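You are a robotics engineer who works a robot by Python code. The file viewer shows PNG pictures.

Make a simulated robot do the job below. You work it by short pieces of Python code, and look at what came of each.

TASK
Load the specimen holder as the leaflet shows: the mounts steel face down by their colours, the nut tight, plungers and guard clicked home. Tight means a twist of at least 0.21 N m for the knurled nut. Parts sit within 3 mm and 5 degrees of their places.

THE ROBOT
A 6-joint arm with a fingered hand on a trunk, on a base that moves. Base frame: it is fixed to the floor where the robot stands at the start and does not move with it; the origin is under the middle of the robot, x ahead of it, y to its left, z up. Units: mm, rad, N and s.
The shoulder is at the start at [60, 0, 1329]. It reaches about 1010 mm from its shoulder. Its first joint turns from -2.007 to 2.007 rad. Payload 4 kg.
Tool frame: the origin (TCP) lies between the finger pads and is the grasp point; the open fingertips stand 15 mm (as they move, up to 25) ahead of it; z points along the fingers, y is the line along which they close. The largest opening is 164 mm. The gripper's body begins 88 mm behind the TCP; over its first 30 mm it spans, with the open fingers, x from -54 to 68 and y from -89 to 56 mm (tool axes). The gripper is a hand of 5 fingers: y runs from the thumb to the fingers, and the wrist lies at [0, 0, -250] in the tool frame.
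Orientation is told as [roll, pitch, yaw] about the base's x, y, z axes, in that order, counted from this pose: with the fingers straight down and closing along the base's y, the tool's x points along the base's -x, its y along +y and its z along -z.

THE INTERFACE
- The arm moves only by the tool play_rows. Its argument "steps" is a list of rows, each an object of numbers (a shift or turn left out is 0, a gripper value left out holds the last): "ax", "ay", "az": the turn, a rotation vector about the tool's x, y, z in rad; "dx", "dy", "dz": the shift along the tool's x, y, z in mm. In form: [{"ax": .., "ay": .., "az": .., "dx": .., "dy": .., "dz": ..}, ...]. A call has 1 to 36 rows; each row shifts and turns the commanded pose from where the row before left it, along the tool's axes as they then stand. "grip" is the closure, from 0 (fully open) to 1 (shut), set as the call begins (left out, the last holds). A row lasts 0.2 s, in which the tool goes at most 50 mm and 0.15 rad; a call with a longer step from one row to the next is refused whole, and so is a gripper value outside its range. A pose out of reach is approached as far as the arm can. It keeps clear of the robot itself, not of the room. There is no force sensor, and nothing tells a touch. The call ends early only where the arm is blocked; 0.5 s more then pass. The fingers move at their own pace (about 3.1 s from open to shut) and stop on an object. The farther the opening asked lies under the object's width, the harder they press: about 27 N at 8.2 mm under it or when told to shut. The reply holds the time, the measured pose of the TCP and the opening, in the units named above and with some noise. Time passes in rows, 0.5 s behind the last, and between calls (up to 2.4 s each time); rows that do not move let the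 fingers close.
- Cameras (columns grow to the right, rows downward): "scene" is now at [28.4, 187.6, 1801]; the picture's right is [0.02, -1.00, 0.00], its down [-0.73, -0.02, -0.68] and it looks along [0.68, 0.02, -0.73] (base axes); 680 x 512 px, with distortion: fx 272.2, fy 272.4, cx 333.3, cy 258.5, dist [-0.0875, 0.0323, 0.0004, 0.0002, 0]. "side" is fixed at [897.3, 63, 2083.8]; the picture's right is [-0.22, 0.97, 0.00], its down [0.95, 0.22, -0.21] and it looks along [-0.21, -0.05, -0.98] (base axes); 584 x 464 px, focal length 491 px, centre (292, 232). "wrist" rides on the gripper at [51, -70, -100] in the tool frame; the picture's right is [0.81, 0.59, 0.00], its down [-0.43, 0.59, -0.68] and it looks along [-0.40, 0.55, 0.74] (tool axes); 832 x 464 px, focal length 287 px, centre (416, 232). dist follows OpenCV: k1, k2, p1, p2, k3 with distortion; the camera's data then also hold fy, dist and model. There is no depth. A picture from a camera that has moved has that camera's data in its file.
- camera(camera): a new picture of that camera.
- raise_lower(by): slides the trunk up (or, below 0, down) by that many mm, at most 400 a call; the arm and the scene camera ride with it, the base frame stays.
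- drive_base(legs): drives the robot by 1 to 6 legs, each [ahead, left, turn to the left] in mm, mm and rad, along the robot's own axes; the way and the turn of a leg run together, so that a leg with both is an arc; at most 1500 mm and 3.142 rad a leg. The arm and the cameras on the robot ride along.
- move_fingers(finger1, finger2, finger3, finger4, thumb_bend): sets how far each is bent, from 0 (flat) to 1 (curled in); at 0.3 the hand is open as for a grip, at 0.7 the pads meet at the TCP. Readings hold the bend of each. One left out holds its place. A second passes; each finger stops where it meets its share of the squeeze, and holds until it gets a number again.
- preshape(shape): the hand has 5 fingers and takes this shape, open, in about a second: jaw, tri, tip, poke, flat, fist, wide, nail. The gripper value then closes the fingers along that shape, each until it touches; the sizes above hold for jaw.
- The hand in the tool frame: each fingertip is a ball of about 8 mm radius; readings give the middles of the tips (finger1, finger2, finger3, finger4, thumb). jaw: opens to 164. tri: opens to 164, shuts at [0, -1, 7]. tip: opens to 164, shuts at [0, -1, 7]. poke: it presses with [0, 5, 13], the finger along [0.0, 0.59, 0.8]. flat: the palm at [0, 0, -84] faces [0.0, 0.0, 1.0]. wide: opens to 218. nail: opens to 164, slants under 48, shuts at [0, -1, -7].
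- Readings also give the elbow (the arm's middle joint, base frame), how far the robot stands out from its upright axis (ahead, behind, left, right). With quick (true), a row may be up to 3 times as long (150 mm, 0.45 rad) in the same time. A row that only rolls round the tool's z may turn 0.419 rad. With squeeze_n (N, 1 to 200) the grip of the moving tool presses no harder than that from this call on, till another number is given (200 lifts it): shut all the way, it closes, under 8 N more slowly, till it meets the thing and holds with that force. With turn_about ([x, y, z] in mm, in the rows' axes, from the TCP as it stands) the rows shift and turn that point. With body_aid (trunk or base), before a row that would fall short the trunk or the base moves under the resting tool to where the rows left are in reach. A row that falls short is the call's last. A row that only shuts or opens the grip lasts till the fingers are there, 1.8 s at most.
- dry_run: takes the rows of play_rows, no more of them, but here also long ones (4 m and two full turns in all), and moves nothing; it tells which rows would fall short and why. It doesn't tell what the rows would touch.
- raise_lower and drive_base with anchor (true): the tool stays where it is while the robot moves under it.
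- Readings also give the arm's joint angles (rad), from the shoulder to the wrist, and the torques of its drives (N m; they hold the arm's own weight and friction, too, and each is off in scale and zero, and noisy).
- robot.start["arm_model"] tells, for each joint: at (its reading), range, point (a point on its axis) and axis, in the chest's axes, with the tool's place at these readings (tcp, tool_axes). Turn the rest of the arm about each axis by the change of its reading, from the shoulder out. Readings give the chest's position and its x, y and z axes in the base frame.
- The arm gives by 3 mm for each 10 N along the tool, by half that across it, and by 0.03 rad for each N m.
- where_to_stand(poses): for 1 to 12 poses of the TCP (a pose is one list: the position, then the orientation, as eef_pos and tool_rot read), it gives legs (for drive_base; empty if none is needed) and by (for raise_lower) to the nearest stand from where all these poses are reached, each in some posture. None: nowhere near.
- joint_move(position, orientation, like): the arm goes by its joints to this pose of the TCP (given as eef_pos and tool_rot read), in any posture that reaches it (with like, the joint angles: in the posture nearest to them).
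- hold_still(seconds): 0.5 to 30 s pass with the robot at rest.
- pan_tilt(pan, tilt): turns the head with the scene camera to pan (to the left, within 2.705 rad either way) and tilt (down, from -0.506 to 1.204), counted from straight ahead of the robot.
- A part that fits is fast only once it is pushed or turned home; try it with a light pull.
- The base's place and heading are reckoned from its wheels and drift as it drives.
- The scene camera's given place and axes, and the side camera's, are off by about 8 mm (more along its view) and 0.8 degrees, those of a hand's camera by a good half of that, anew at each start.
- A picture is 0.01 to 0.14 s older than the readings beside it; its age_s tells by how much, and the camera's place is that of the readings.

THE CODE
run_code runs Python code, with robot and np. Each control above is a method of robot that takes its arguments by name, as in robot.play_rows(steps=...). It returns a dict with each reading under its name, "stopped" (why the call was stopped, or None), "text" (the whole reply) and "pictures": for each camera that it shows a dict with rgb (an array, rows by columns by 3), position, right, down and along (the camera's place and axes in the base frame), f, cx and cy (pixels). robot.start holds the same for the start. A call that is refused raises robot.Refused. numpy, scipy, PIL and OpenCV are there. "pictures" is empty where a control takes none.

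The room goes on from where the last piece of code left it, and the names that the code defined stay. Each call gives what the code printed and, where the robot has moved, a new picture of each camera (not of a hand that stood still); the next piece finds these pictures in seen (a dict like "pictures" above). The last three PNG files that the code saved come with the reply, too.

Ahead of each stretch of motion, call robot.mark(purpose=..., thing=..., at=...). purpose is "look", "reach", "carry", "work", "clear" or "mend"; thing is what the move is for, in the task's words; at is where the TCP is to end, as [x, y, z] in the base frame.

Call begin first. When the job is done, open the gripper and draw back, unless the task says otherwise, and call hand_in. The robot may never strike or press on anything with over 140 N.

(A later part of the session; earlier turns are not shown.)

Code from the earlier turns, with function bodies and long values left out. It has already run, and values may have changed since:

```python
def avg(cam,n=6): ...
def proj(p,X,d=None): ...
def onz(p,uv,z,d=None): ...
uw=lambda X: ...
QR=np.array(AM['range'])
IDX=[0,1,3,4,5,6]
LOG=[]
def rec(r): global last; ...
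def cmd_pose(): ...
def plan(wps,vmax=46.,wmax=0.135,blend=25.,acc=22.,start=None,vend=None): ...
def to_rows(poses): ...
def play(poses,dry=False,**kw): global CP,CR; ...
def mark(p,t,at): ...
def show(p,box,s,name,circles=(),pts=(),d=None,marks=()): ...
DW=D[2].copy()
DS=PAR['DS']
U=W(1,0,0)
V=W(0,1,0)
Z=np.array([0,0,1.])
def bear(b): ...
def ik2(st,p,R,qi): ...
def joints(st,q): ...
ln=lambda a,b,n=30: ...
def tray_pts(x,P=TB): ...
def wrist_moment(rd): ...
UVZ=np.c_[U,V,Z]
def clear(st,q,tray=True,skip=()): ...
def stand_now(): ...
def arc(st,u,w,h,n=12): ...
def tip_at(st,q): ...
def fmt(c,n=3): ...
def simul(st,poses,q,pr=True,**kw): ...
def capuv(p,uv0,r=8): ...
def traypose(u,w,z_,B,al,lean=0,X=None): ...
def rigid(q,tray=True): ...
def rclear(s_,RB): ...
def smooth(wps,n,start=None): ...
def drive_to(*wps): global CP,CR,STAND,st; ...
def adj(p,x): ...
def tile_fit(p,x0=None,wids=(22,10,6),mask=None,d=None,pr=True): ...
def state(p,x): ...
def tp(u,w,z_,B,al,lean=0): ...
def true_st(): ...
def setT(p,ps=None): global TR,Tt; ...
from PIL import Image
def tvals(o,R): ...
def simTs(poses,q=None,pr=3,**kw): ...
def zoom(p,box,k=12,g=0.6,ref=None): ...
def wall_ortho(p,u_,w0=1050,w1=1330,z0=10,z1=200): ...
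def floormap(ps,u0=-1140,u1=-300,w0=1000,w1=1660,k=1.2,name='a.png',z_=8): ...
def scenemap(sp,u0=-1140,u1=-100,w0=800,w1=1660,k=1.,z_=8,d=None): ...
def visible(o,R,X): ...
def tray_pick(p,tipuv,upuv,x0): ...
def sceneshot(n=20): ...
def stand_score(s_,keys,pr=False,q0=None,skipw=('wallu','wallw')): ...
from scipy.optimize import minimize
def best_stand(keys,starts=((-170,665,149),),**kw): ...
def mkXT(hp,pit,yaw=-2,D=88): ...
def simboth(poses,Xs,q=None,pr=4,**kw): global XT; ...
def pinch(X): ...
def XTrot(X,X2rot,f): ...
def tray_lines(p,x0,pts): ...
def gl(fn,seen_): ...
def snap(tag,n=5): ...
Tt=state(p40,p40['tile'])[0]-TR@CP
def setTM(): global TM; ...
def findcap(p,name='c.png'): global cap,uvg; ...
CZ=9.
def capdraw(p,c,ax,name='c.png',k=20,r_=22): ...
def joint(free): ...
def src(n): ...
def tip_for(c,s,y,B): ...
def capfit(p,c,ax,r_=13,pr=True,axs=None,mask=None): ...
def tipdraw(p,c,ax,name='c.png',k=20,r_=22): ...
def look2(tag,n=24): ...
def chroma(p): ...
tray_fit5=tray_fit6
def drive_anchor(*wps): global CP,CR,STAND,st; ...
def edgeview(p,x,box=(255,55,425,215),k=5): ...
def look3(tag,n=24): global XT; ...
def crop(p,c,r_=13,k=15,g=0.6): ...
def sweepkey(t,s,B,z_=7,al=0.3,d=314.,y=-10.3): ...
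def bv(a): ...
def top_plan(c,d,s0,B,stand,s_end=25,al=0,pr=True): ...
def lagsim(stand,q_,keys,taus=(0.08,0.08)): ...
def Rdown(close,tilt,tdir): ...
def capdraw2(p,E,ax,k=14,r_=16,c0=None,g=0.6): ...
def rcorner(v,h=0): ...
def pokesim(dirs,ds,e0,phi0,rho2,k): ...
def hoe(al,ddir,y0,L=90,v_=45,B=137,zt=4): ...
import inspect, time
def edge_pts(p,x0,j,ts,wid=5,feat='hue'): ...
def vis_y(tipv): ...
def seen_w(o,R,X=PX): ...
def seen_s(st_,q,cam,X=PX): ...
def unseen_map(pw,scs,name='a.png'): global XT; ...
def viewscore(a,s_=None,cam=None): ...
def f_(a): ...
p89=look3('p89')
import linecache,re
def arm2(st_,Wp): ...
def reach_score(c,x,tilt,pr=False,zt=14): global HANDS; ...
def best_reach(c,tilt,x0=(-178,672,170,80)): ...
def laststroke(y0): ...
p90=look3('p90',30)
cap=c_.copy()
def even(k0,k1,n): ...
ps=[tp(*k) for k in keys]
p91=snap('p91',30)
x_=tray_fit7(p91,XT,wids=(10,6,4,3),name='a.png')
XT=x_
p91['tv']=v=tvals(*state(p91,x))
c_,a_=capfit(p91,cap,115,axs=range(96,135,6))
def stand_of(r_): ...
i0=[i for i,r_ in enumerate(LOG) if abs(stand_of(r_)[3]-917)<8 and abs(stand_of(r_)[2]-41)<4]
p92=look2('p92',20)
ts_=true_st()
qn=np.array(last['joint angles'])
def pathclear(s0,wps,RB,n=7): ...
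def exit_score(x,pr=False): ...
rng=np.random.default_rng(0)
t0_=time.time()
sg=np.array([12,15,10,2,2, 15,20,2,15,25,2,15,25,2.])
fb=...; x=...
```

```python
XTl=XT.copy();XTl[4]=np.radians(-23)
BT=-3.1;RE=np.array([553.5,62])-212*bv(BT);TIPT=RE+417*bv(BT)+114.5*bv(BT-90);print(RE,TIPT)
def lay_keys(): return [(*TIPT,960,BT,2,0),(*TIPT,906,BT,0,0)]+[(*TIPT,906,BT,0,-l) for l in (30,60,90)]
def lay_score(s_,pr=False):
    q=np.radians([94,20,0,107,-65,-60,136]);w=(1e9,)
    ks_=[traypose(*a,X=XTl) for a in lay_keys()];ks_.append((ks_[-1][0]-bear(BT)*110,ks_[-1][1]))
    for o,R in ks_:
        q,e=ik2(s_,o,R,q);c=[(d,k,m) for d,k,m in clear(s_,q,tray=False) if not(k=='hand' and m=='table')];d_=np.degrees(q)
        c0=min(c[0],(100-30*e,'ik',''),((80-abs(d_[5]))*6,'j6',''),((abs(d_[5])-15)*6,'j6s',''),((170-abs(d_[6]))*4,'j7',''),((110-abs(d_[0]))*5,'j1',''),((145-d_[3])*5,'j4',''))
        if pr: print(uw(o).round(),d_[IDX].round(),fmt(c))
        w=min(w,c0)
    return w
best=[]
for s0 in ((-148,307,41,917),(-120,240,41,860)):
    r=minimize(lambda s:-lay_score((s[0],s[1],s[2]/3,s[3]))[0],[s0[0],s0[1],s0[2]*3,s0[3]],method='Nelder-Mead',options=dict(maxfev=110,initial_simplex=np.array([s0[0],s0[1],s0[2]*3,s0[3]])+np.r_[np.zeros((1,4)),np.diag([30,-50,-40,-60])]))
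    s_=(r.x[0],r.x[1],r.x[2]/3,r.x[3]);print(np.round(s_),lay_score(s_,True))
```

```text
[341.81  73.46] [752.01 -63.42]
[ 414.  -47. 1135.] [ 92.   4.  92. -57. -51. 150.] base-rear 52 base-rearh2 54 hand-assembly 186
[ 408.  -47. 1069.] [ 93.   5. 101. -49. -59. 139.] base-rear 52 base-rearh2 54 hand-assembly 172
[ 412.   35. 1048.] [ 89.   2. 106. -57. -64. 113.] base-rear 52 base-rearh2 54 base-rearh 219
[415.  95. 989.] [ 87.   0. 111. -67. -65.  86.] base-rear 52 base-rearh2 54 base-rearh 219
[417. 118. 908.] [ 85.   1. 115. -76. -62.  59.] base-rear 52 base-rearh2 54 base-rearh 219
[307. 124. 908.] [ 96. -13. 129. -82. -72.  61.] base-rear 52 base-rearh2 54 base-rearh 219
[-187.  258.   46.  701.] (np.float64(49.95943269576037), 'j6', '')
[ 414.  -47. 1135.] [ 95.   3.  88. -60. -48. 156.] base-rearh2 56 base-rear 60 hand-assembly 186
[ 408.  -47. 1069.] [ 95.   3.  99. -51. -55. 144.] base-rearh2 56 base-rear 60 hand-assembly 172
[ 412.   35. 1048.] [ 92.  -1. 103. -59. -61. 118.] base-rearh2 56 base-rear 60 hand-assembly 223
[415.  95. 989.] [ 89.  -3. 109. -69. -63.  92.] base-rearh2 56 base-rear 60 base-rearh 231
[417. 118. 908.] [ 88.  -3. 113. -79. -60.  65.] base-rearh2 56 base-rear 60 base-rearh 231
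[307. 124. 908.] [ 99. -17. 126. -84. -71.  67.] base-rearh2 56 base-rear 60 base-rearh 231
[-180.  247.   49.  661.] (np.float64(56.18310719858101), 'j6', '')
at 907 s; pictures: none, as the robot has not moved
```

```python
print(np.degrees(QR).round())
for s_ in [(-160,255,46,472),(-160,255,50,560),(-140,300,46,472),(-160,320,40,472)]:
    print(s_,lay_score(s_,True))
```

```text
[[-112.  112.]
 [ -18.  155.]
 [   0.    0.]
 [   2.  147.]
 [-164.  164.]
 [ -81.   81.]
 [-172.  172.]]
[ 414.  -47. 1135.] [ 92.   7.  63. -69. -39. 172.] base-rearh2 77 base-rear 80 hand-assembly 180
[ 408.  -47. 1069.] [ 94.   4.  71. -69. -44. 172.] base-rearh2 77 base-rear 80 hand-assembly 172
[ 412.   35. 1048.] [ 91.   1.  74. -77. -53. 150.] base-rearh2 77 base-rear 80 hand-assembly 223
[415.  95. 989.] [ 89.  -3.  82. -85. -59. 123.] base-rearh2 77 base-rear 80 base-rearh 238
[417. 118. 908.] [ 87.  -6.  89. -95. -62.  96.] base-rearh2 77 base-rear 80 base-rearh 238
[307. 124. 908.] [100. -18. 100. -93. -74.  96.] base-rearh2 77 base-rear 80 base-rearh 238
(-160, 255, 46, 472) (np.float64(-1396.6502677380938), 'ik', '')
[ 414.  -47. 1135.] [ 98.   5.  73. -71. -44. 172.] base-rearh2 77 base-rear 80 hand-assembly 185
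[ 408.  -47. 1069.] [ 98.   2.  85. -62. -49. 160.] base-rearh2 77 base-rear 80 hand-assembly 172
[ 412.   35. 1048.] [ 95.  -2.  90. -68. -57. 134.] base-rearh2 77 base-rear 80 hand-assembly 223
[415.  95. 989.] [ 93.  -5.  97. -77. -61. 108.] base-rearh2 77 base-rear 80 base-rearh 238
[417. 118. 908.] [ 91.  -7. 102. -88. -61.  82.] base-rearh2 77 base-rear 80 base-rearh 238
[307. 124. 908.] [104. -18. 113. -90. -74.  83.] base-rearh2 77 base-rear 80 base-rearh 238
(-160, 255, 50, 560) (np.float64(-188.91416972207935), 'ik', '')
[ 414.  -47. 1135.] [ 97.  10.  61. -68. -43. 172.] base-rear 100 base-rearh2 115 hand-assembly 181
[ 408.  -47. 1069.] [ 99.   8.  68. -68. -48. 172.] base-rear 100 base-rearh2 115 hand-assembly 173
[ 412.   35. 1048.] [ 97.   4.  70. -77. -58. 152.] base-rear 100 base-rearh2 115 base-rearh 218
[415.  95. 989.] [ 95.  -0.  79. -84. -65. 124.] base-rear 100 base-rearh2 115 base-rearh 218
[417. 118. 908.] [ 94.  -3.  86. -94. -68.  95.] base-rear 100 base-rearh2 115 base-rearh 218
[307. 124. 908.] [107. -14.  97. -92. -81.  95.] base-rear 100 base-rearh2 115 base-rearh 218
(-140, 300, 46, 472) (np.float64(-1641.3502187309778), 'ik', '')
[ 414.  -47. 1135.] [ 90.  13.  57. -68. -42. 172.] base-rear 80 base-rearh2 107 hand-assembly 183
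[ 408.  -47. 1069.] [ 92.  11.  64. -68. -48. 172.] base-rear 80 base-rearh2 107 hand-assembly 174
[ 412.   35. 1048.] [ 91.   8.  65. -77. -58. 153.] base-rear 80 base-rearh2 107 base-rearh 190
[415.  95. 989.] [ 89.   4.  74. -84. -65. 124.] base-rear 80 base-rearh2 107 base-rearh 190
[417. 118. 908.] [ 88.   1.  82. -94. -68.  96.] base-rear 80 base-rearh2 107 base-rearh 190
[307. 124. 908.] [100. -11.  94. -92. -80.  95.] base-rear 80 base-rearh2 107 base-rearh 190
(-160, 320, 40, 472) (np.float64(-1736.4371210753072), 'ik', '')
at 907 s; pictures: none, as the robot has not moved
```

```python
ST9=(-160,285,44,740);print(lay_score(ST9,True))
# carry posture = pre-place posture
qC,e=ik2(ST9,*traypose(TIPT[0]-50,TIPT[1]+45,975,BT+3,5,0,X=XTl),np.radians([94,5,0,100,-60,-55,140]));print('carry',np.degrees(qC).round(),e)
# M1
kA=[(-632,1400,30,110.8,14.5,0),(-612,1330,52,113,17,0),(-600,1240,64,122,21,0),(-611,1162,70,133,24,0)]
ps=smooth([tp(*k) for k in kA],15);qA=simTs(ps,pr=2)
RB=rigid(qA);bb=[]
for u_ in (80,110,140):
  for w_ in (0,40,80):
    for h_ in (128,132,136,140): bb.append((pathclear(ts_,[(u_,w_,h_)],RB,24),u_,w_,h_))
for b in sorted(bb,reverse=True)[:6]: print(b)
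```

```text
[ 414.  -47. 1135.] [ 95.   5.  97. -56. -58. 148.] base-rear 80 base-rearh2 90 hand-assembly 186
[ 408.  -47. 1069.] [ 95.   7. 105. -50. -65. 138.] base-rear 80 base-rearh2 90 hand-assembly 172
[ 412.   35. 1048.] [ 92.   3. 110. -58. -71. 111.] base-rear 80 base-rearh2 90 base-rearh 215
[415.  95. 989.] [ 90.   2. 115. -68. -72.  83.] base-rear 80 base-rearh2 90 base-rearh 215
[417. 118. 908.] [ 88.   2. 119. -77. -68.  54.] base-rear 80 base-rearh2 90 base-rearh 215
[307. 124. 908.] [101.  -9. 132. -84. -78.  55.] base-rear 80 base-rearh2 90 base-rearh 215
(np.float64(11.651386921723685), 'j6', '')
carry [ 98.  -2.   0.  98. -65. -59. 159.] 2.84948747220169e-11
0 [-631. 1408.    7.] [ 10.  70.  82.  29. -72.  74.]  hand-rear 44 wrist-rear 58 hand-l1 60
2 [-632. 1399.   31.] [ 10.  66.  86.  29. -72.  74.]  hand-rear 38 tray-pipe 46 hand-l1 60
4 [-621. 1357.   47.] [  8.  58.  97.  29. -74.  76.]  hand-rear 14 tray-pipe 37 wrist-rearh 59
6 [-605. 1304.   57.] [  8.  50. 109.  26. -74.  79.]  hand-rear 20 tray-pipe 37 hand-l1 53
8 [-600. 1252.   63.] [ 10.  43. 119.  18. -74.  82.]  tray-pipe 43 hand-l1 54 hand-rear 56
10 [-603. 1206.   67.] [ 12.  38. 126.  10. -73.  85.]  tray-pipe 56 hand-l1 66 hand-rear 67
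12 [-608. 1174.   69.] [ 15.  34. 129.   2. -72.  87.]  tray-pipe 69 hand-rear 74 hand-l1 75
14 [-611. 1162.   70.] [ 16.  33. 130.  -0. -71.  88.]  hand-rear 73 tray-pipe 76 hand-l1 78
worst (7.682547834798971, 'hand', 'rear')
((np.float64(79.08259693603159), np.str_('hand'), 'rear'), 80, 0, 132)
((np.float64(78.61651868141807), np.str_('tray'), 'l1'), 110, 0, 132)
((np.float64(78.37785536470997), np.str_('tray'), 'l1'), 80, 40, 132)
((np.float64(78.37435506109992), np.str_('hand'), 'rear'), 110, 80, 136)
((np.float64(78.1581367504722), np.str_('hand'), 'rear'), 110, 40, 136)
((np.float64(77.97241018934493), np.str_('hand'), 'rear'), 110, 0, 136)
at 907 s; pictures: none, as the robot has not moved
```

```python
for ww_,uu_,zz_,al in ((1400,-630,30,14.5),(1350,-622,45,15),(1300,-616,52,17),(1240,-612,60,20)):
    print(ww_,[(B_,stand_score(ts_,[(uu_,ww_,zz_,B_,al,0)])) for B_ in np.arange(110,116,1.5)+(1400-ww_)*0.07])
```

```text
1400 [(np.float64(110.0), (36, 'hand', 'rear')), (np.float64(111.5), (39, 'j6', '')), (np.float64(113.0), (38, 'j6', '')), (np.float64(114.5), (34, 'hand', 'l1'))]
1350 [(np.float64(113.5), (13, 'hand', 'rear')), (np.float64(115.0), (18, 'j6', '')), (np.float64(116.5), (17, 'j6', '')), (np.float64(118.0), (16, 'j6', ''))]
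1300 [(np.float64(117.0), (15, 'j6', '')), (np.float64(118.5), (14, 'j6', '')), (np.float64(120.0), (13, 'j6', '')), (np.float64(121.5), (12, 'j6', ''))]
1240 [(np.float64(121.2), (23, 'j6', '')), (np.float64(122.7), (22, 'j6', '')), (np.float64(124.2), (21, 'j6', '')), (np.float64(125.7), (21, 'j6', ''))]
at 907 s; pictures: none, as the robot has not moved
```

```python
kA=[(-630,1402,29,112.5,15,0),(-622,1350,45,117.5,18,0),(-616,1295,54,122,21,0),(-612,1230,62,128,23,0),(-611,1162,70,133,24,0)]
ps=smooth([tp(*k) for k in kA],15);qA=simTs(ps,pr=2);psA=ps
S1=(95,30,134);RB=rigid(qA);print(pathclear(ts_,[S1],RB,30))
ST9=(-160,265,45,715);print(lay_score(ST9))
qC,e=ik2(ST9,*traypose(TIPT[0]-50,TIPT[1]+45,975,BT+3,7,0,X=XTl),np.radians([94,5,0,100,-60,-55,140]));print('carry',np.degrees(qC).round(),e)
s1_=(*S1,472);_,pA,RA=joints(s1_,qA);_,pC,RC_=joints(s1_,qC);print(uw(pA).round(),tvals(pA,RA).round(),uw(pC).round(),tvals(pC,RC_).round())
psB=plan([(pC,RC_)],start=(pA,RA),acc=12);simul(s1_,psB,qA,pr=2)
for hz in (472,715): print(fmt(clear((*S1,hz),qC)))
for mid in ((20,90,95),(40,60,100),(-20,130,85)):
    s1=arc((*S1,715),*mid,8);s2=arc(s1[-1],*ST9[:3],8);print(mid,min(clear(s_,qC)[0] for s_ in s1+s2),min(c for s_ in s1+s2 for c in clear(s_,qC) if c[1]!='base'))
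s2=arc((*S1,715),*ST9[:3],16);print('one arc',min(clear(s_,qC)[0] for s_ in s2),min(c for s_ in s2 for c in clear(s_,qC) if c[1]!='base'));print([tip_at(s_,qC).round().tolist() for s_ in s2[::2]])
```

```text
0 [-631. 1409.    6.] [ 10.  70.  82.  29. -72.  75.]  hand-rear 46 hand-l1 59 wrist-rear 59
2 [-630. 1404.   25.] [ 11.  66.  86.  26. -71.  76.]  hand-l1 49 hand-rear 51 tray-pipe 52
4 [-626. 1375.   40.] [ 13.  59.  95.  21. -71.  79.]  hand-l1 34 tray-pipe 39 hand-rear 45
6 [-619. 1322.   50.] [ 14.  50. 107.  15. -70.  82.]  hand-l1 32 tray-pipe 33 hand-rear 43
8 [-614. 1264.   58.] [ 15.  43. 116.   9. -69.  85.]  hand-l1 28 tray-pipe 38 hand-rear 63
10 [-611. 1213.   64.] [ 16.  38. 124.   3. -70.  87.]  hand-l1 46 tray-pipe 54 hand-rear 73
12 [-611. 1175.   68.] [ 16.  34. 129.   0. -71.  88.]  hand-l1 69 tray-pipe 69 hand-rear 76
14 [-611. 1162.   70.] [ 16.  33. 130.  -0. -71.  88.]  hand-rear 73 tray-pipe 76 hand-l1 78
worst (28.680790228412476, 'hand', 'l1')
(np.float64(77.44572813692831), np.str_('hand'), 'rear')
(np.float64(24.68857085138646), 'j6', '')
carry [ 97.  -4.   0.  94. -70. -54. 166.] 5.008938484989703e-13
[-246.  622.  359.] [-364.  840.   70.  118.   24.   -0.] [390. 565. 936.] [393. 891. 740.  89.   6.   0.]
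0 [-358.  841.   76.] [ 16.  32. 131.  -1. -71.  88.]  base-table 74 tray-rear 149 tray-rearh 150
2 [-315.  846.  115.] [ 20.  26. 136.  -3. -70.  89.]  base-table 74 tray-l1 149 tray-left 172
4 [-240.  855.  182.] [ 28.  14. 142.  -8. -66.  91.]  base-table 74 tray-left 107 tray-l1 166
6 [-164.  862.  250.] [ 37.   2. 145. -16. -61.  95.]  base-table 74 tray-left 76 tray-lefth 173
8 [-87. 869. 319.] [ 47.  -8. 145. -26. -55. 104.]  base-table 74 tray-left 75 tray-lefth 101
10 [ -9. 876. 388.] [ 58. -15. 143. -38. -51. 116.]  tray-lefth 43 base-table 74 tray-left 76
12 [ 70. 881. 457.] [ 68. -18. 137. -49. -51. 128.]  tray-lefth 42 base-table 74 tray-left 77
13 [109. 884. 492.] [ 73. -18. 133. -53. -52. 134.] UNREACH 1.7 tray-lefth 47 base-table 74 tray-left 77
14 [149. 885. 527.] [ 77. -18. 129. -57. -52. 139.]  tray-lefth 56 base-table 74 tray-left 80
16 [229. 888. 597.] [ 85. -15. 119. -63. -54. 149.]  tray-lefth 70 base-table 74 tray-left 84
18 [309. 890. 667.] [ 91. -11. 108. -67. -55. 157.]  base-table 74 tray-lefth 81 tray-left 90
20 [372. 891. 721.] [ 96.  -6.  98. -70. -55. 164.]  base-table 74 tray-lefth 90 tray-left 95
22 [393. 891. 740.] [ 97.  -4.  94. -70. -54. 166.]  base-table 74 tray-left 97 tray-lefth 99
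worst (41.77863438190377, 'tray', 'lefth')
base-table 74 tray-left 97 tray-lefth 99
base-table 74 tray-left 97 wrist-table 204
(20, 90, 95) (76.12795614090658, 'tray', 'table') (76.12795614090658, 'tray', 'table')
(40, 60, 100) (76.12795614090658, 'tray', 'table') (76.12795614090658, 'tray', 'table')
(-20, 130, 85) (76.12795614090658, 'tray', 'table') (76.12795614090658, 'tray', 'table')
one arc (70.71339064824235, 'base', 'rearh2') (76.12795614090658, 'tray', 'table')
[[451.0, 858.0, 983.0], [557.0, 777.0, 983.0], [644.0, 677.0, 983.0], [711.0, 562.0, 983.0], [754.0, 436.0, 983.0], [772.0, 305.0, 983.0], [764.0, 172.0, 983.0], [731.0, 43.0, 983.0]]
at 907 s; pictures: none, as the robot has not moved
```

```python
kA=[(-630,1402,29,112.3,15,0),(-622,1350,45,116.9,18,0),(-617,1295,54,121.2,21,0),(-613,1230,62,127.2,23,0),(-611,1162,70,133,24,0)]
ps=smooth([tp(*k) for k in kA],15);qA=simTs(ps,pr=False)
mark('clear','tray used as a rake',ps[-1][0])
r=play(ps)
p93=snap('p93',20);x_=tray_fit5(p93,XT,wids=(10,6,4,3),name='a.png');XT=x_;p93['XT']=x_;x=tile_fit(p93);p93['tv']=v=tvals(*state(p93,x));print(v.round(1),wrist_moment(p93['read'])[1],pinch(XT))
sp=sceneshot(40);Image.fromarray(np.ascontiguousarray(zoom(sp,(160,270,360,440),5,0.45))).save('b.png')
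```

```text
worst (32.620816743385916, 'tray', 'pipe')
t 910.6 cmd [-836.41  675.68  360.87] err [-0.59  1.02  0.33] rot err mrad [ 3.36 -6.66 -1.27] w 6.5
p93 326 cam in cmd [  51.67  -69.02 -100.17] rot [-3.95 -7.12 -6.03]
tray in hand [-52.7  -3.6  -1.2] [ -0.6  -21.05   2.65] n [ 0 37 29 37] res 0.26 tip [-276.6   -8.4  269. ] [267.1 182.5]
p93 tiles 66 shift uwz [-0.9  2.6 -1.6] rot mrad [-2.2  0.4 -5.8] res 0.19
[-612.5 1172.1   70.5  132.5   23.7   -0.3] 3.76 (np.float64(164.23018204298359), np.float64(73.16886999278692))
at 911 s; pictures: scene, wrist, side, a.png, b.png
```

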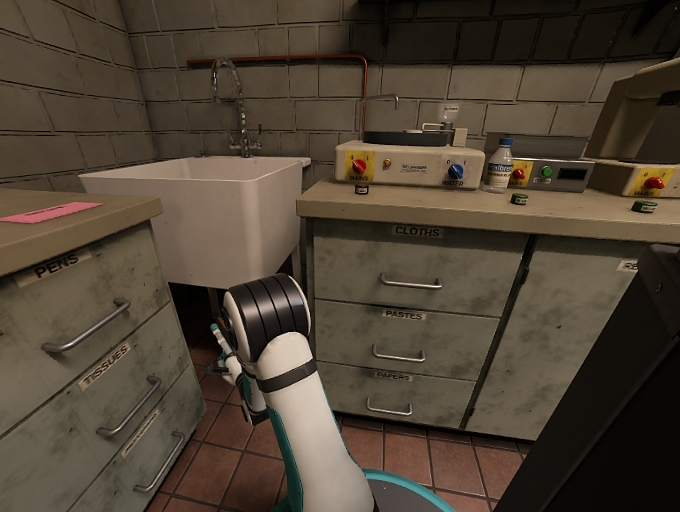

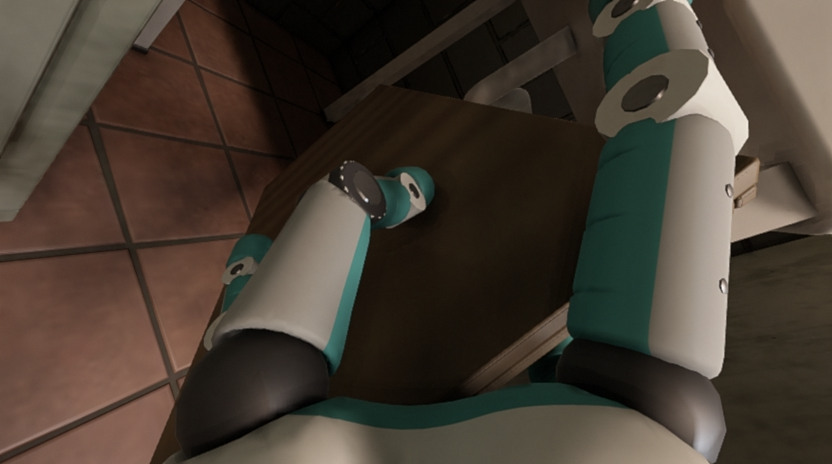

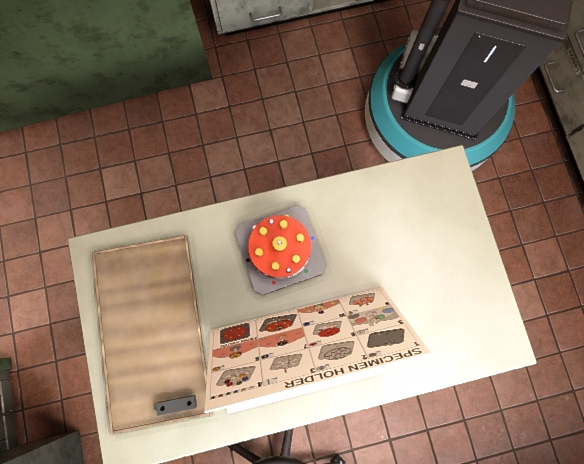

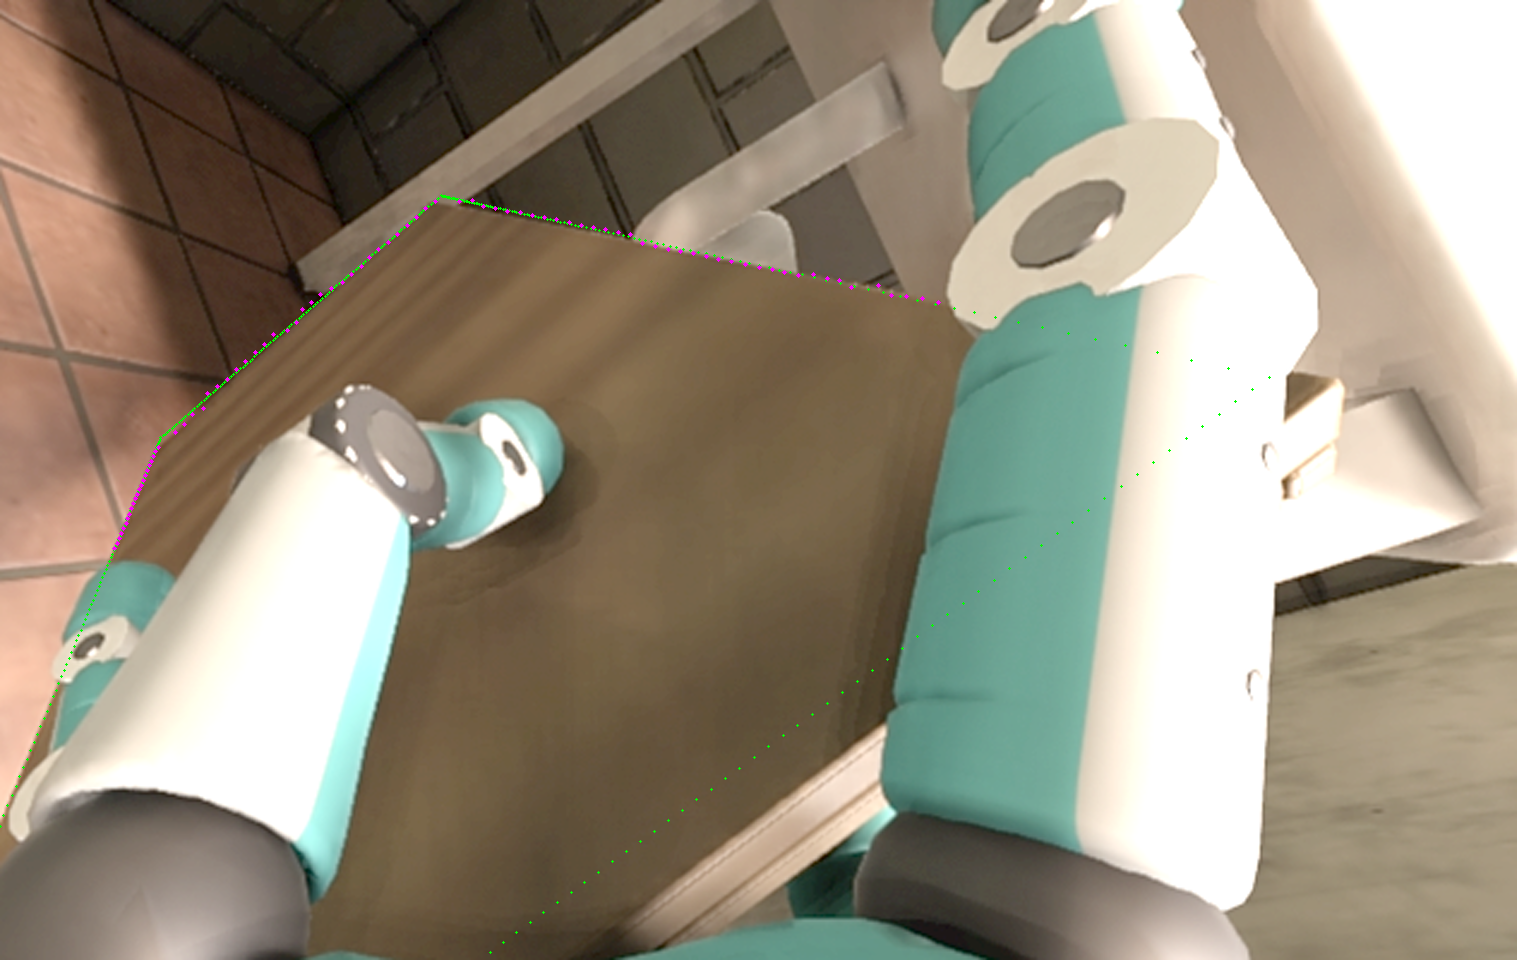

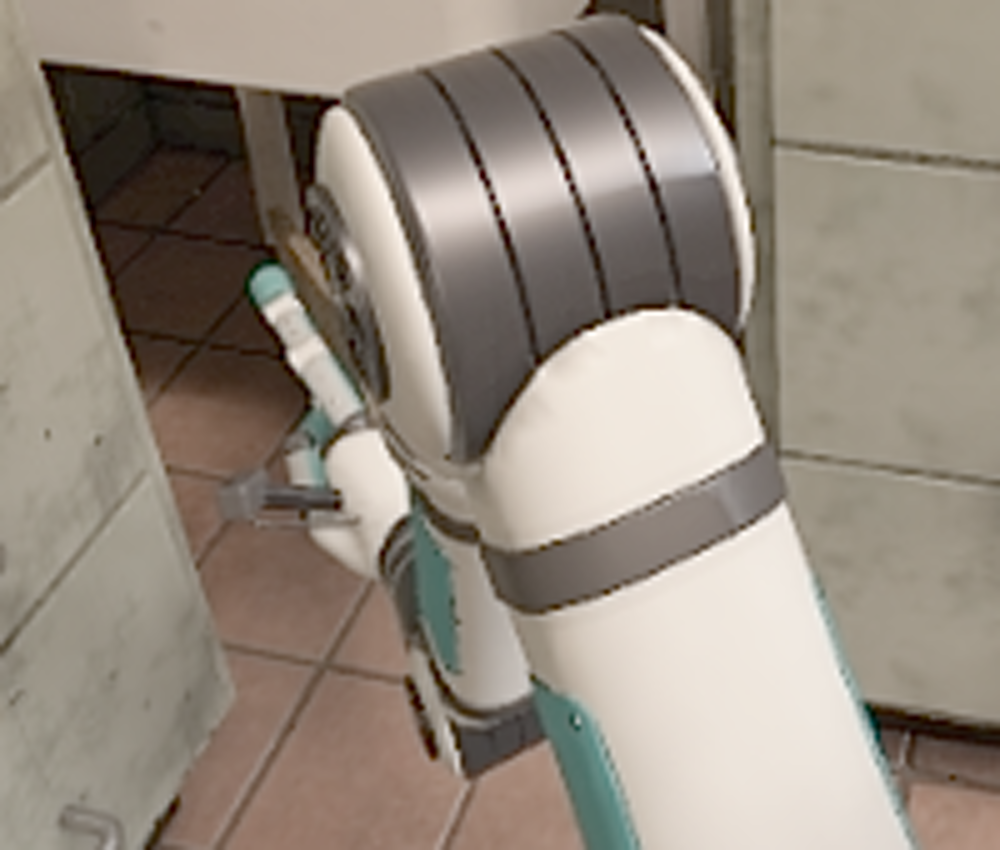

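```python
XT=tray_fit7(p93,p91['XT'],wids=(8,5,3),name=None);p93['XT']=XT.copy();setT(p93,[p91,p93]);ts_=true_st();qn=np.array(last['joint angles']);print(pathclear(ts_,[S1],rigid(qn),30))
mark('carry','tray used as a rake',joints((*S1,472),qn)[1])
r=drive_to(S1);print(r['stopped'])
p94=snap('p94',12);x_=tray_fit5(p94,XT,wids=(10,6,4,3),name='a.png')
sp94=sceneshot(40);Image.fromarray(np.ascontiguousarray(zoom(sp94,(160,220,360,390),5,0.45))).save('b.png')
```

```text
tray in hand [-51.3  -4.3  -8.6] [ -0.44 -21.22   2.23] n [ 0 37 28  0] res 0.7 tip [-276.    -8.7  260.9] [265.1 185.1]
(np.float64(73.10707333861798), np.str_('tray'), 'pipe')
stand [ 96.3  26.1 134.4 472.1] t 913.6
None
p94 327 cam in cmd [  50.5   -70.39 -100.53] rot [ 0.25 -5.65  0.1 ]
tray in hand [-52.7  -4.7 -10.9] [ -0.7  -21.47   0.92] n [ 0 38 28 32] res 0.23 tip [-278.5   -3.8  257.6] [266.1 189.4]
at 914 s; pictures: scene, wrist, side, a.png, b.png
```

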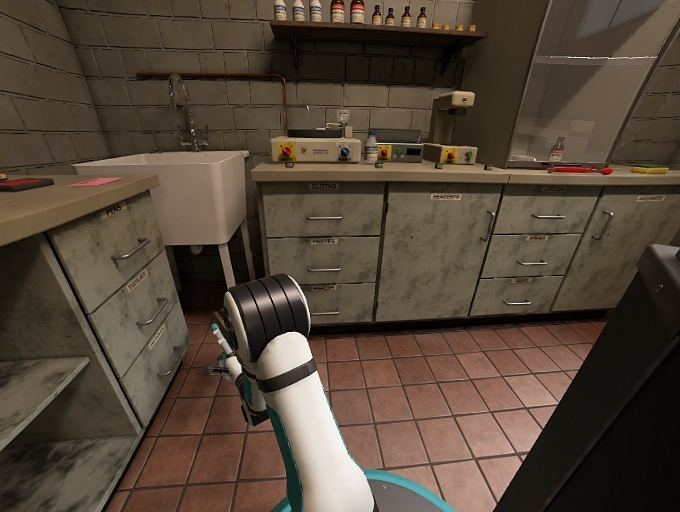

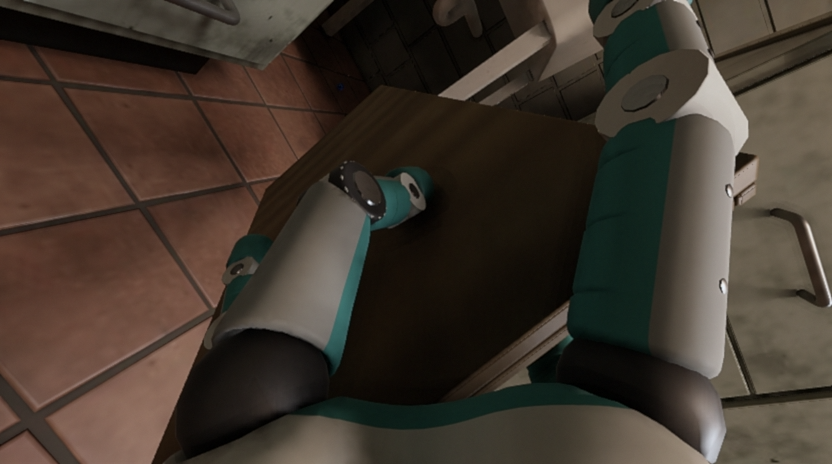

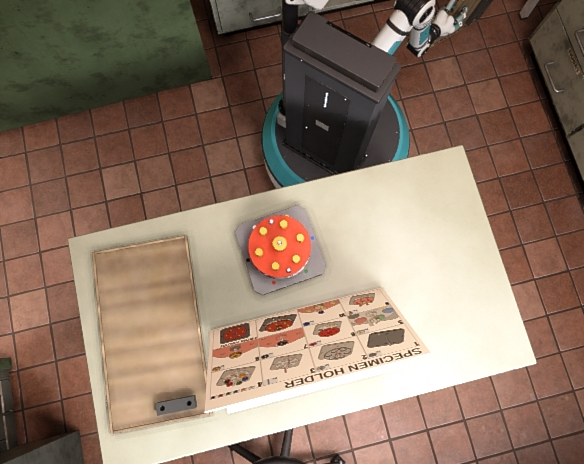

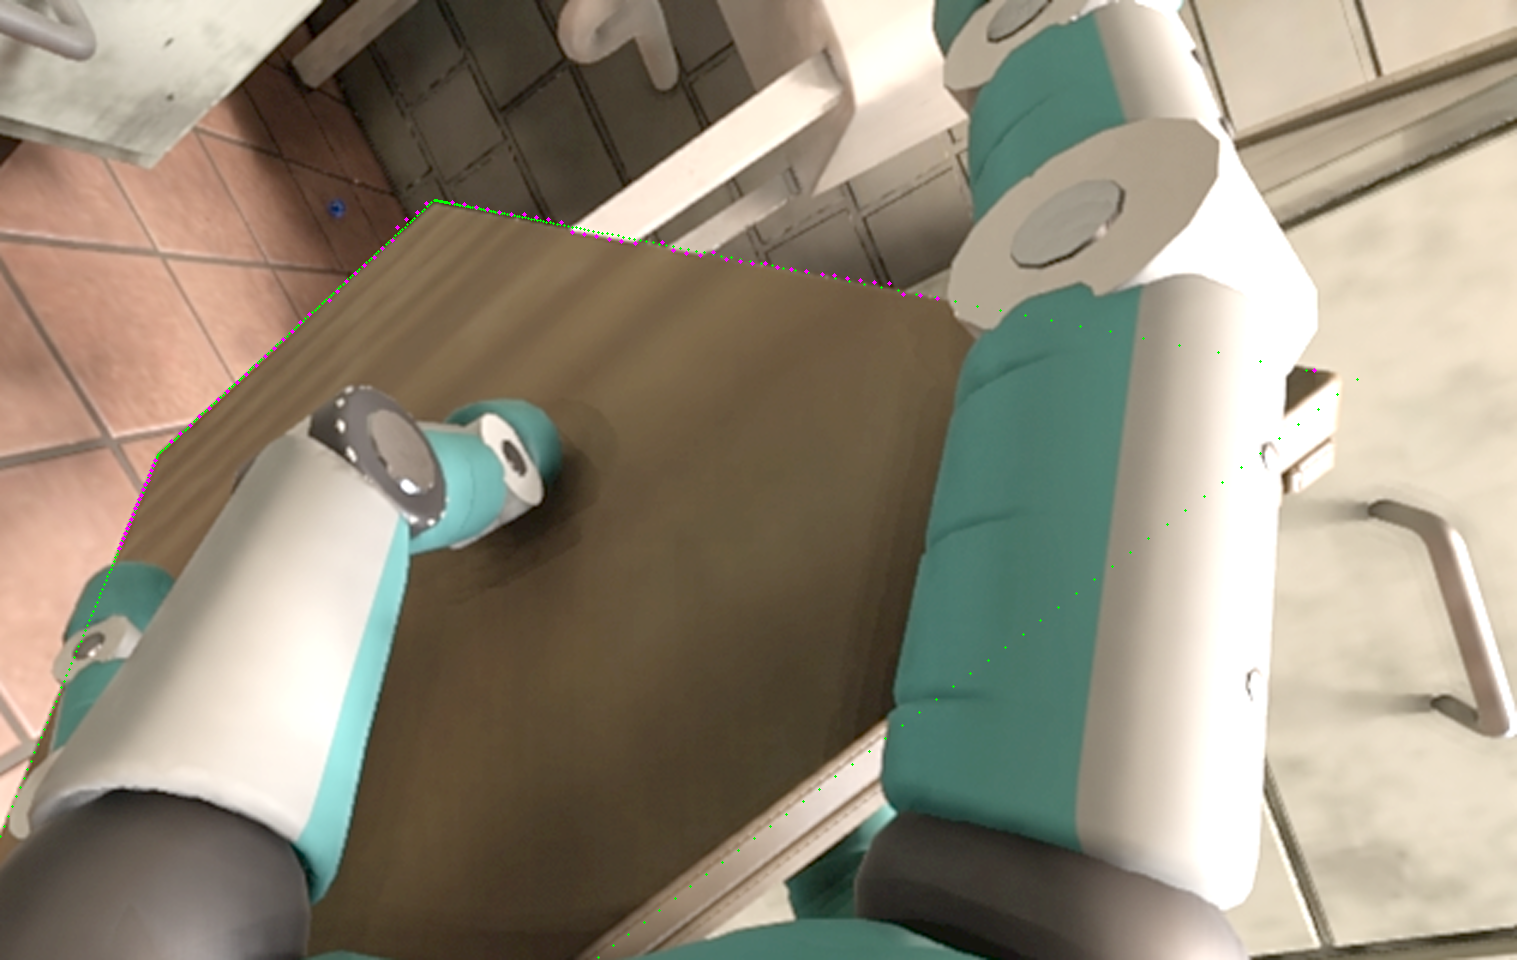

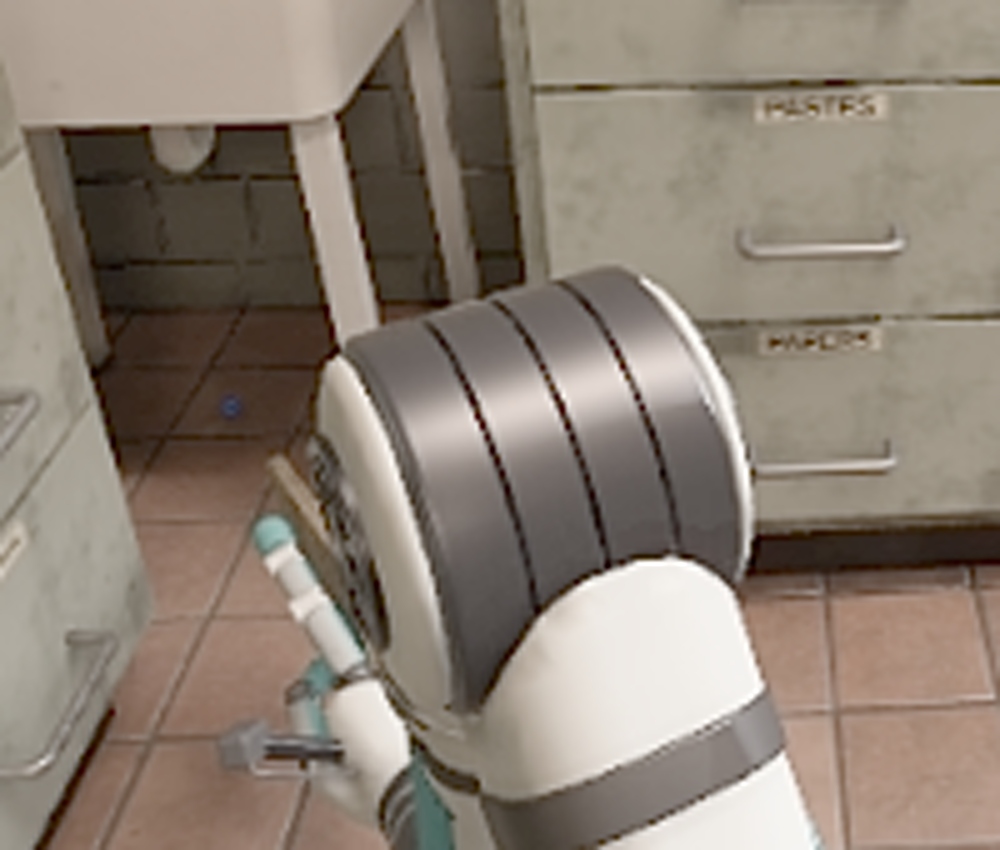

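```python
XT=x_;p94['XT']=x_;x=tile_fit(p94);p94['tv']=tvals(*state(p94,x));findcap(p94,None) if False else None
f=p94['rgb'].astype(np.float32);uv,_=capuv(p94,(339,87),6);print('cap',uw(onz(adj(p94,p94['tile']),uv,CZ,DW)).round(1),p94['tv'].round(1),pinch(XT))
setT(p94);ts_=true_st();qn=np.array(last['joint angles']);print(np.round(ts_,1))
XTl=XT.copy();XTl[4]=np.radians(-22.3)
qC,e=ik2(ST9,*traypose(TIPT[0]-40,TIPT[1]+45,972,BT+3,7,0,X=XTl),np.radians([94,5,0,100,-60,-55,140]));print('carry',np.degrees(qC).round(),e)
def wr_pose(s_,j1,rad,dz,B,al):
    "pose from the wrist centre in cylinder coordinates about the shoulder"
    sh=joints(s_,qn)[0][0];R=traypose(0,0,0,B,al,0)[1];return sh+bear(s_[2]-j1)*rad+Z*dz+R[:,2]*250,R
_,pC,RC_=joints(ts_,qC)
for q in (qn,qC):
    J=joints(ts_,q)[0];d=uw(J[3]-J[0]);print(np.hypot(*d[:2]),d[2])
wp=[wr_pose(ts_,45,350,0,102,19),wr_pose(ts_,75,365,215,92,13),(pC,RC_)]
inv=lambda o,R:(TR.T@(o-Tt),TR.T@R)
ps=plan([(*inv(*a),150) for a in wp],acc=11,vmax=45,vend=9);simTs(ps,pr=2);print(len(ps))
```

```text
p94 tiles 50 shift uwz [ 0.3 -1.3  1.3] rot mrad [-0.2  1.9 -7.8] res 0.17
cap [-647.3 1389.8    9. ] [-363.1  830.1   71.   117.6   23.9   -1.7] (np.float64(167.55918187391677), np.float64(81.89033591434666))
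[ 92.8  21.6 134.  472.1]
carry [ 96.  -3.   0.  92. -71. -53. 168.] 1.0269417581818982e-12
376.2924304946101 -100.30526650604725
427.2780857824534 395.9650527058428
0 [-355.  833.   75.] [ 16.  32. 131.  -1. -71.  88.]  base-table 76 tray-rearh 143 tray-rear 147
2 [-304.  849.   99.] [ 21.  28. 134.  -3. -71.  89.]  base-table 76 tray-l1 146 tray-left 164
4 [-213.  877.  143.] [ 30.  22. 137.  -7. -69.  91.]  tray-left 69 base-table 76 tray-l1 162
6 [-118.  901.  194.] [ 39.  15. 139. -12. -66.  94.]  tray-left 33 base-table 76 tray-lefth 111
8 [-30. 915. 254.] [ 48.   7. 139. -18. -61.  99.]  tray-lefth 22 tray-left 23 base-table 76
10 [ 49. 921. 322.] [ 57.  -0. 137. -27. -55. 107.]  tray-lefth -11 tray-left 23 base-table 76
12 [122. 921. 396.] [ 65.  -6. 133. -37. -50. 118.]  tray-lefth -4 tray-left 30 base-table 76
14 [194. 917. 471.] [ 73.  -9. 127. -46. -48. 129.]  tray-lefth 5 tray-left 40 base-table 76
16 [258. 912. 550.] [ 81. -10. 118. -56. -48. 142.]  tray-lefth 34 tray-left 53 base-table 76
18 [318. 903. 631.] [ 88.  -8. 108. -64. -50. 154.]  tray-lefth 61 tray-left 71 base-table 76
20 [365. 895. 697.] [ 93.  -5.  98. -69. -52. 163.]  base-table 76 tray-lefth 79 tray-left 86
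22 [389. 891. 729.] [ 96.  -3.  93. -71. -53. 167.]  base-table 76 tray-lefth 93 tray-left 93
23 [392. 891. 734.] [ 96.  -3.  92. -71. -53. 168.]  base-table 76 tray-left 94 tray-lefth 96
worst (-12.315176411697507, 'tray', 'lefth')
24
at 914 s; pictures: none, as the robot has not moved
```

```python
_,pA,RA=joints(ts_,qn)
def fold_path(x,s_):
    dz=Z*(s_[3]-ts_[3]);wp=[wr_pose(s_,42,*x[:4]),wr_pose(s_,72,*x[4:8]),(pC+dz,RC_)]
    return plan([(*a,150) for a in wp],acc=11,vmax=45,vend=9,start=(pA+dz,RA))
def fold_score(x,s_):
    q=qn;w=(1e9,)
    for o,R in fold_path(x,s_)[2:-2:2]:
        q,e=ik2(s_,o,R,q);d_=np.degrees(q);c=[a for a in clear(s_,q) if a[1]!='base'][0]
        w=min(w,c,(100-30*e,'ik',''),((81-abs(d_[5]))*15,'j6',''),((d_[1]+18)*15,'j2',''),((147-d_[3])*15,'j4',''),((172-abs(d_[6]))*15,'j7',''))
    return w
s_hi=(*ts_[:3],715.);x=np.array([335,-60,112,22,345,190,103,12.]);fb=fold_score(x,s_hi);rng=np.random.default_rng(0);t0_=time.time()
while time.time()-t0_<45:
    y=x+rng.normal(size=8)*[10,25,3,3,10,25,3,3]*(rng.random(8)<0.5);y[[3,7]]=np.clip(y[[3,7]],4,32);f=fold_score(y,s_hi)
    if f[0]>=fb[0]: x,fb=y,f
print(x.round(),fb);XF=x.copy();simul(s_hi,fold_path(x,s_hi),qn,pr=2);print(fmt(clear(s_hi,qn)))
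```

```text
[383.  34. 126.  31. 317. 106. 113.   4.] (95.49005692278922, 'tray', 'left')
0 [-355.  833.  321.] [ 17.  32. 131.  -2. -70.  88.]  base-table 76 tray-basin 140 tray-rearh 142
2 [-322.  828.  341.] [ 24.  25. 134. -12. -65.  93.]  base-table 76 tray-basin 140 tray-basin2 151
4 [-263.  812.  379.] [ 37.  14. 134. -34. -55. 106.]  base-table 76 tray-basin2 138 tray-basin 148
6 [-202.  811.  442.] [ 47.   6. 136. -49. -56. 117.]  base-table 76 tray-left 125 tray-basin2 133
8 [-142.  838.  534.] [ 56.   0. 139. -50. -64. 118.]  base-table 76 tray-left 106 tray-basin2 174
10 [-76. 860. 634.] [ 65.  -4. 140. -50. -71. 122.]  base-table 76 tray-left 111 tray-lefth 121
12 [  0. 876. 726.] [ 73.  -8. 137. -51. -74. 127.]  base-table 76 tray-lefth 103 tray-left 115
14 [ 92. 879. 784.] [ 81. -11. 131. -55. -69. 137.]  base-table 76 tray-left 111 tray-lefth 135
16 [184. 885. 843.] [ 87. -11. 121. -60. -64. 147.]  base-table 76 tray-left 103 tray-lefth 178
18 [276. 889. 902.] [ 91.  -9. 110. -64. -59. 156.]  base-table 76 tray-left 97 wrist-table 177
20 [350. 891. 950.] [ 94.  -5.  99. -68. -55. 163.]  base-table 76 tray-left 95 wrist-table 192
22 [387. 891. 974.] [ 96.  -3.  93. -71. -53. 167.]  base-table 76 tray-left 94 wrist-table 205
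23 [392. 891. 977.] [ 96.  -3.  92. -71. -53. 168.]  base-table 76 tray-left 94 wrist-table 207
worst (76.17864251734875, 'base', 'table')
base-table 76 tray-rearh 138 tray-basin 140
at 914 s; pictures: none, as the robot has not moved
```

```python
mark('carry','tray used as a rake',inv(pC+Z*243,RC_)[0])
r=rec(robot.raise_lower(by=243.));CP,CR=cmd_pose();st=stand_now();st=(st[0],st[1],st[2]%360,st[3]);print(np.round(st,1))
ts_=true_st();dz=Z*(ts_[3]-472.1);wp=[wr_pose(ts_,42,*XF[:4]),wr_pose(ts_,72,XF[4]+8,XF[5],XF[6]-2,XF[7]+4),(pC+dz,RC_)]
ps=plan([(*inv(*a),150) for a in wp],acc=11,vmax=45,vend=9);simTs(ps,pr=False)
rows=to_rows(ps);t_=robot.dry_run(steps=rows)['text'];print(t_[:200])
if 'every row is in reach' in t_:
    r=play(ps)
    p95=snap('p95',12);x_=tray_fit5(p95,XT,wids=(10,6,4,3),name='a.png');print(np.degrees(r['joint angles']).round())
```

```text
[ 95.6  25.7 134.4 714. ]
worst (77.03487199325468, 'base', 'table')
every row is in reach
fingertips at the last pose, as now bent (base frame): [[70.0, 655.0, 1263.0], [96.0, 694.0, 1182.0], [94.0, 697.0, 1169.0], [51.0, 699.0, 1090.0], [79.0, 687.0, 1177.0]]
t 923.6 cmd [  88.8   685.98 1175.38] err [0.9  5.12 1.92] rot err mrad [-4.95  4.16 -0.5 ] w 6.4
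p95 328 cam in cmd [ 53.2  -66.51 -97.29] rot [-1.63 -7.79  4.33]
tray in hand [-52.5  -2.8  -9.2] [ -1.77 -22.49   0.26] n [ 2 36 28 22] res 0.09 tip [-283.     5.5  255.1] [269.1 196. ]
[ 96.  -2.   0.  92. -71. -53. 168.]
at 924 s; pictures: scene, wrist, side, a.png
```

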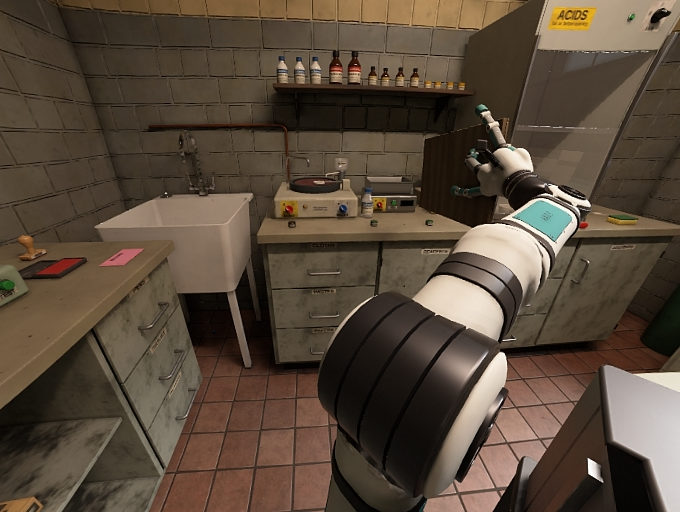

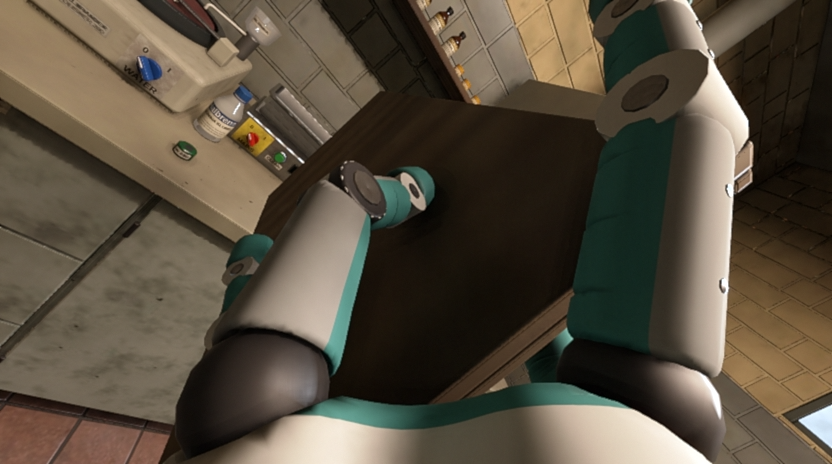

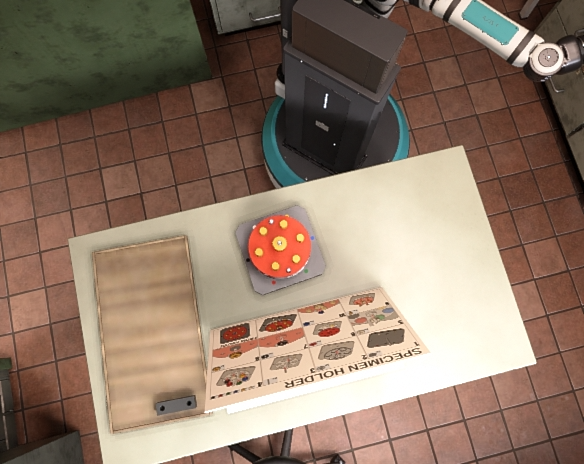

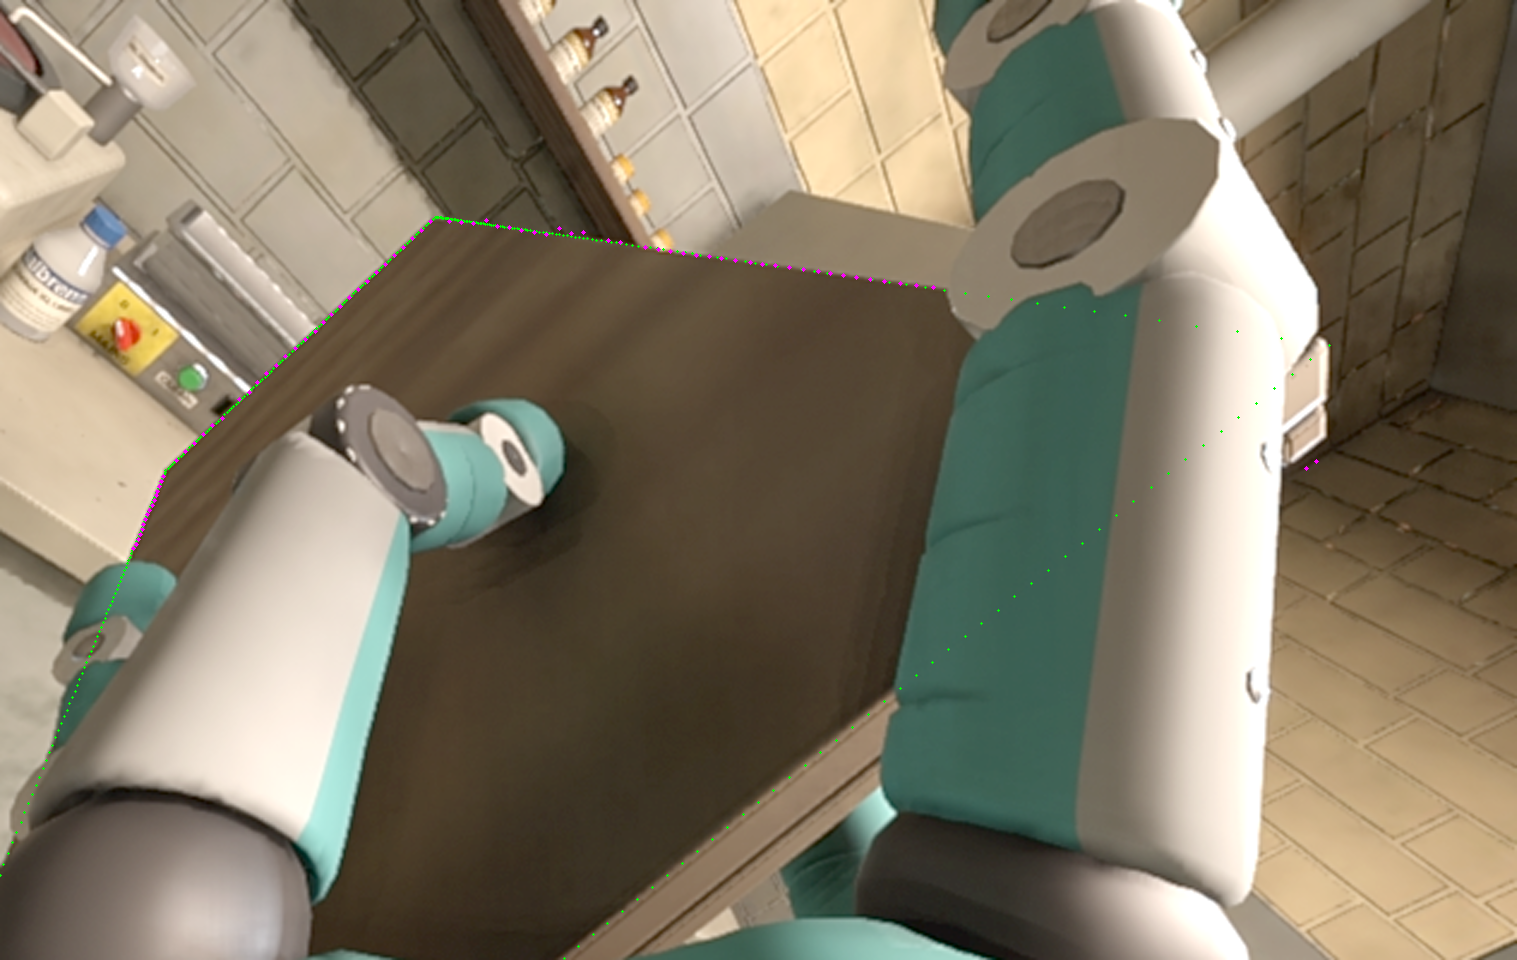

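```python
XT=x_;qn=np.array(last['joint angles']);s2=arc(true_st(),*ST9[:3],16);print(min(clear(s_,qn)[0] for s_ in s2),min(c for s_ in s2 for c in clear(s_,qn) if c[1]!='base'))
mark('carry','tray used as a rake',joints(ST9,qn)[1])
r=drive_to(ST9[:3]);print(r['stopped'])
p96=snap('p96',12);x_=tray_fit5(p96,XT,wids=(10,6,4,3),name='a.png');sd=avg('side',6)
B_=CP+tray_pts(x_)@CR.T;print((B_@UVZ).round(1),tvals(CP,CR).round(1))
show(sd,(300,30,584,330),3.5,'b.png',d=DS,pts=[proj(sd,ln(B_[i],B_[(i+1)%4],60),DS) for i in range(4)])
```

```text
(67.85951366299992, 'tray', 'table') (67.85951366299992, 'tray', 'table')
stand [-173.5  253.3   47.6  714. ] t 927.6
None
p96 329 cam in cmd [ 52.22 -69.08 -98.19] rot [-1.04 -4.87 -0.74]
tray in hand [-57.4  -2.8  -3.7] [ -1.91 -23.13  -0.15] n [ 0 38 29 21] res 0.22 tip [-290.7    7.5  257.9] [267.9 198.2]
[[ 303.3  -10.  1020. ]
 [ 333.3   -6.6 1246.9]
 [ 746.6   -0.  1192.2]
 [ 716.6   -3.5  965.2]] [711.6  -1.7 971.8   1.1   6.9  -0.3]
at 928 s; pictures: scene, wrist, side, a.png, b.png
```

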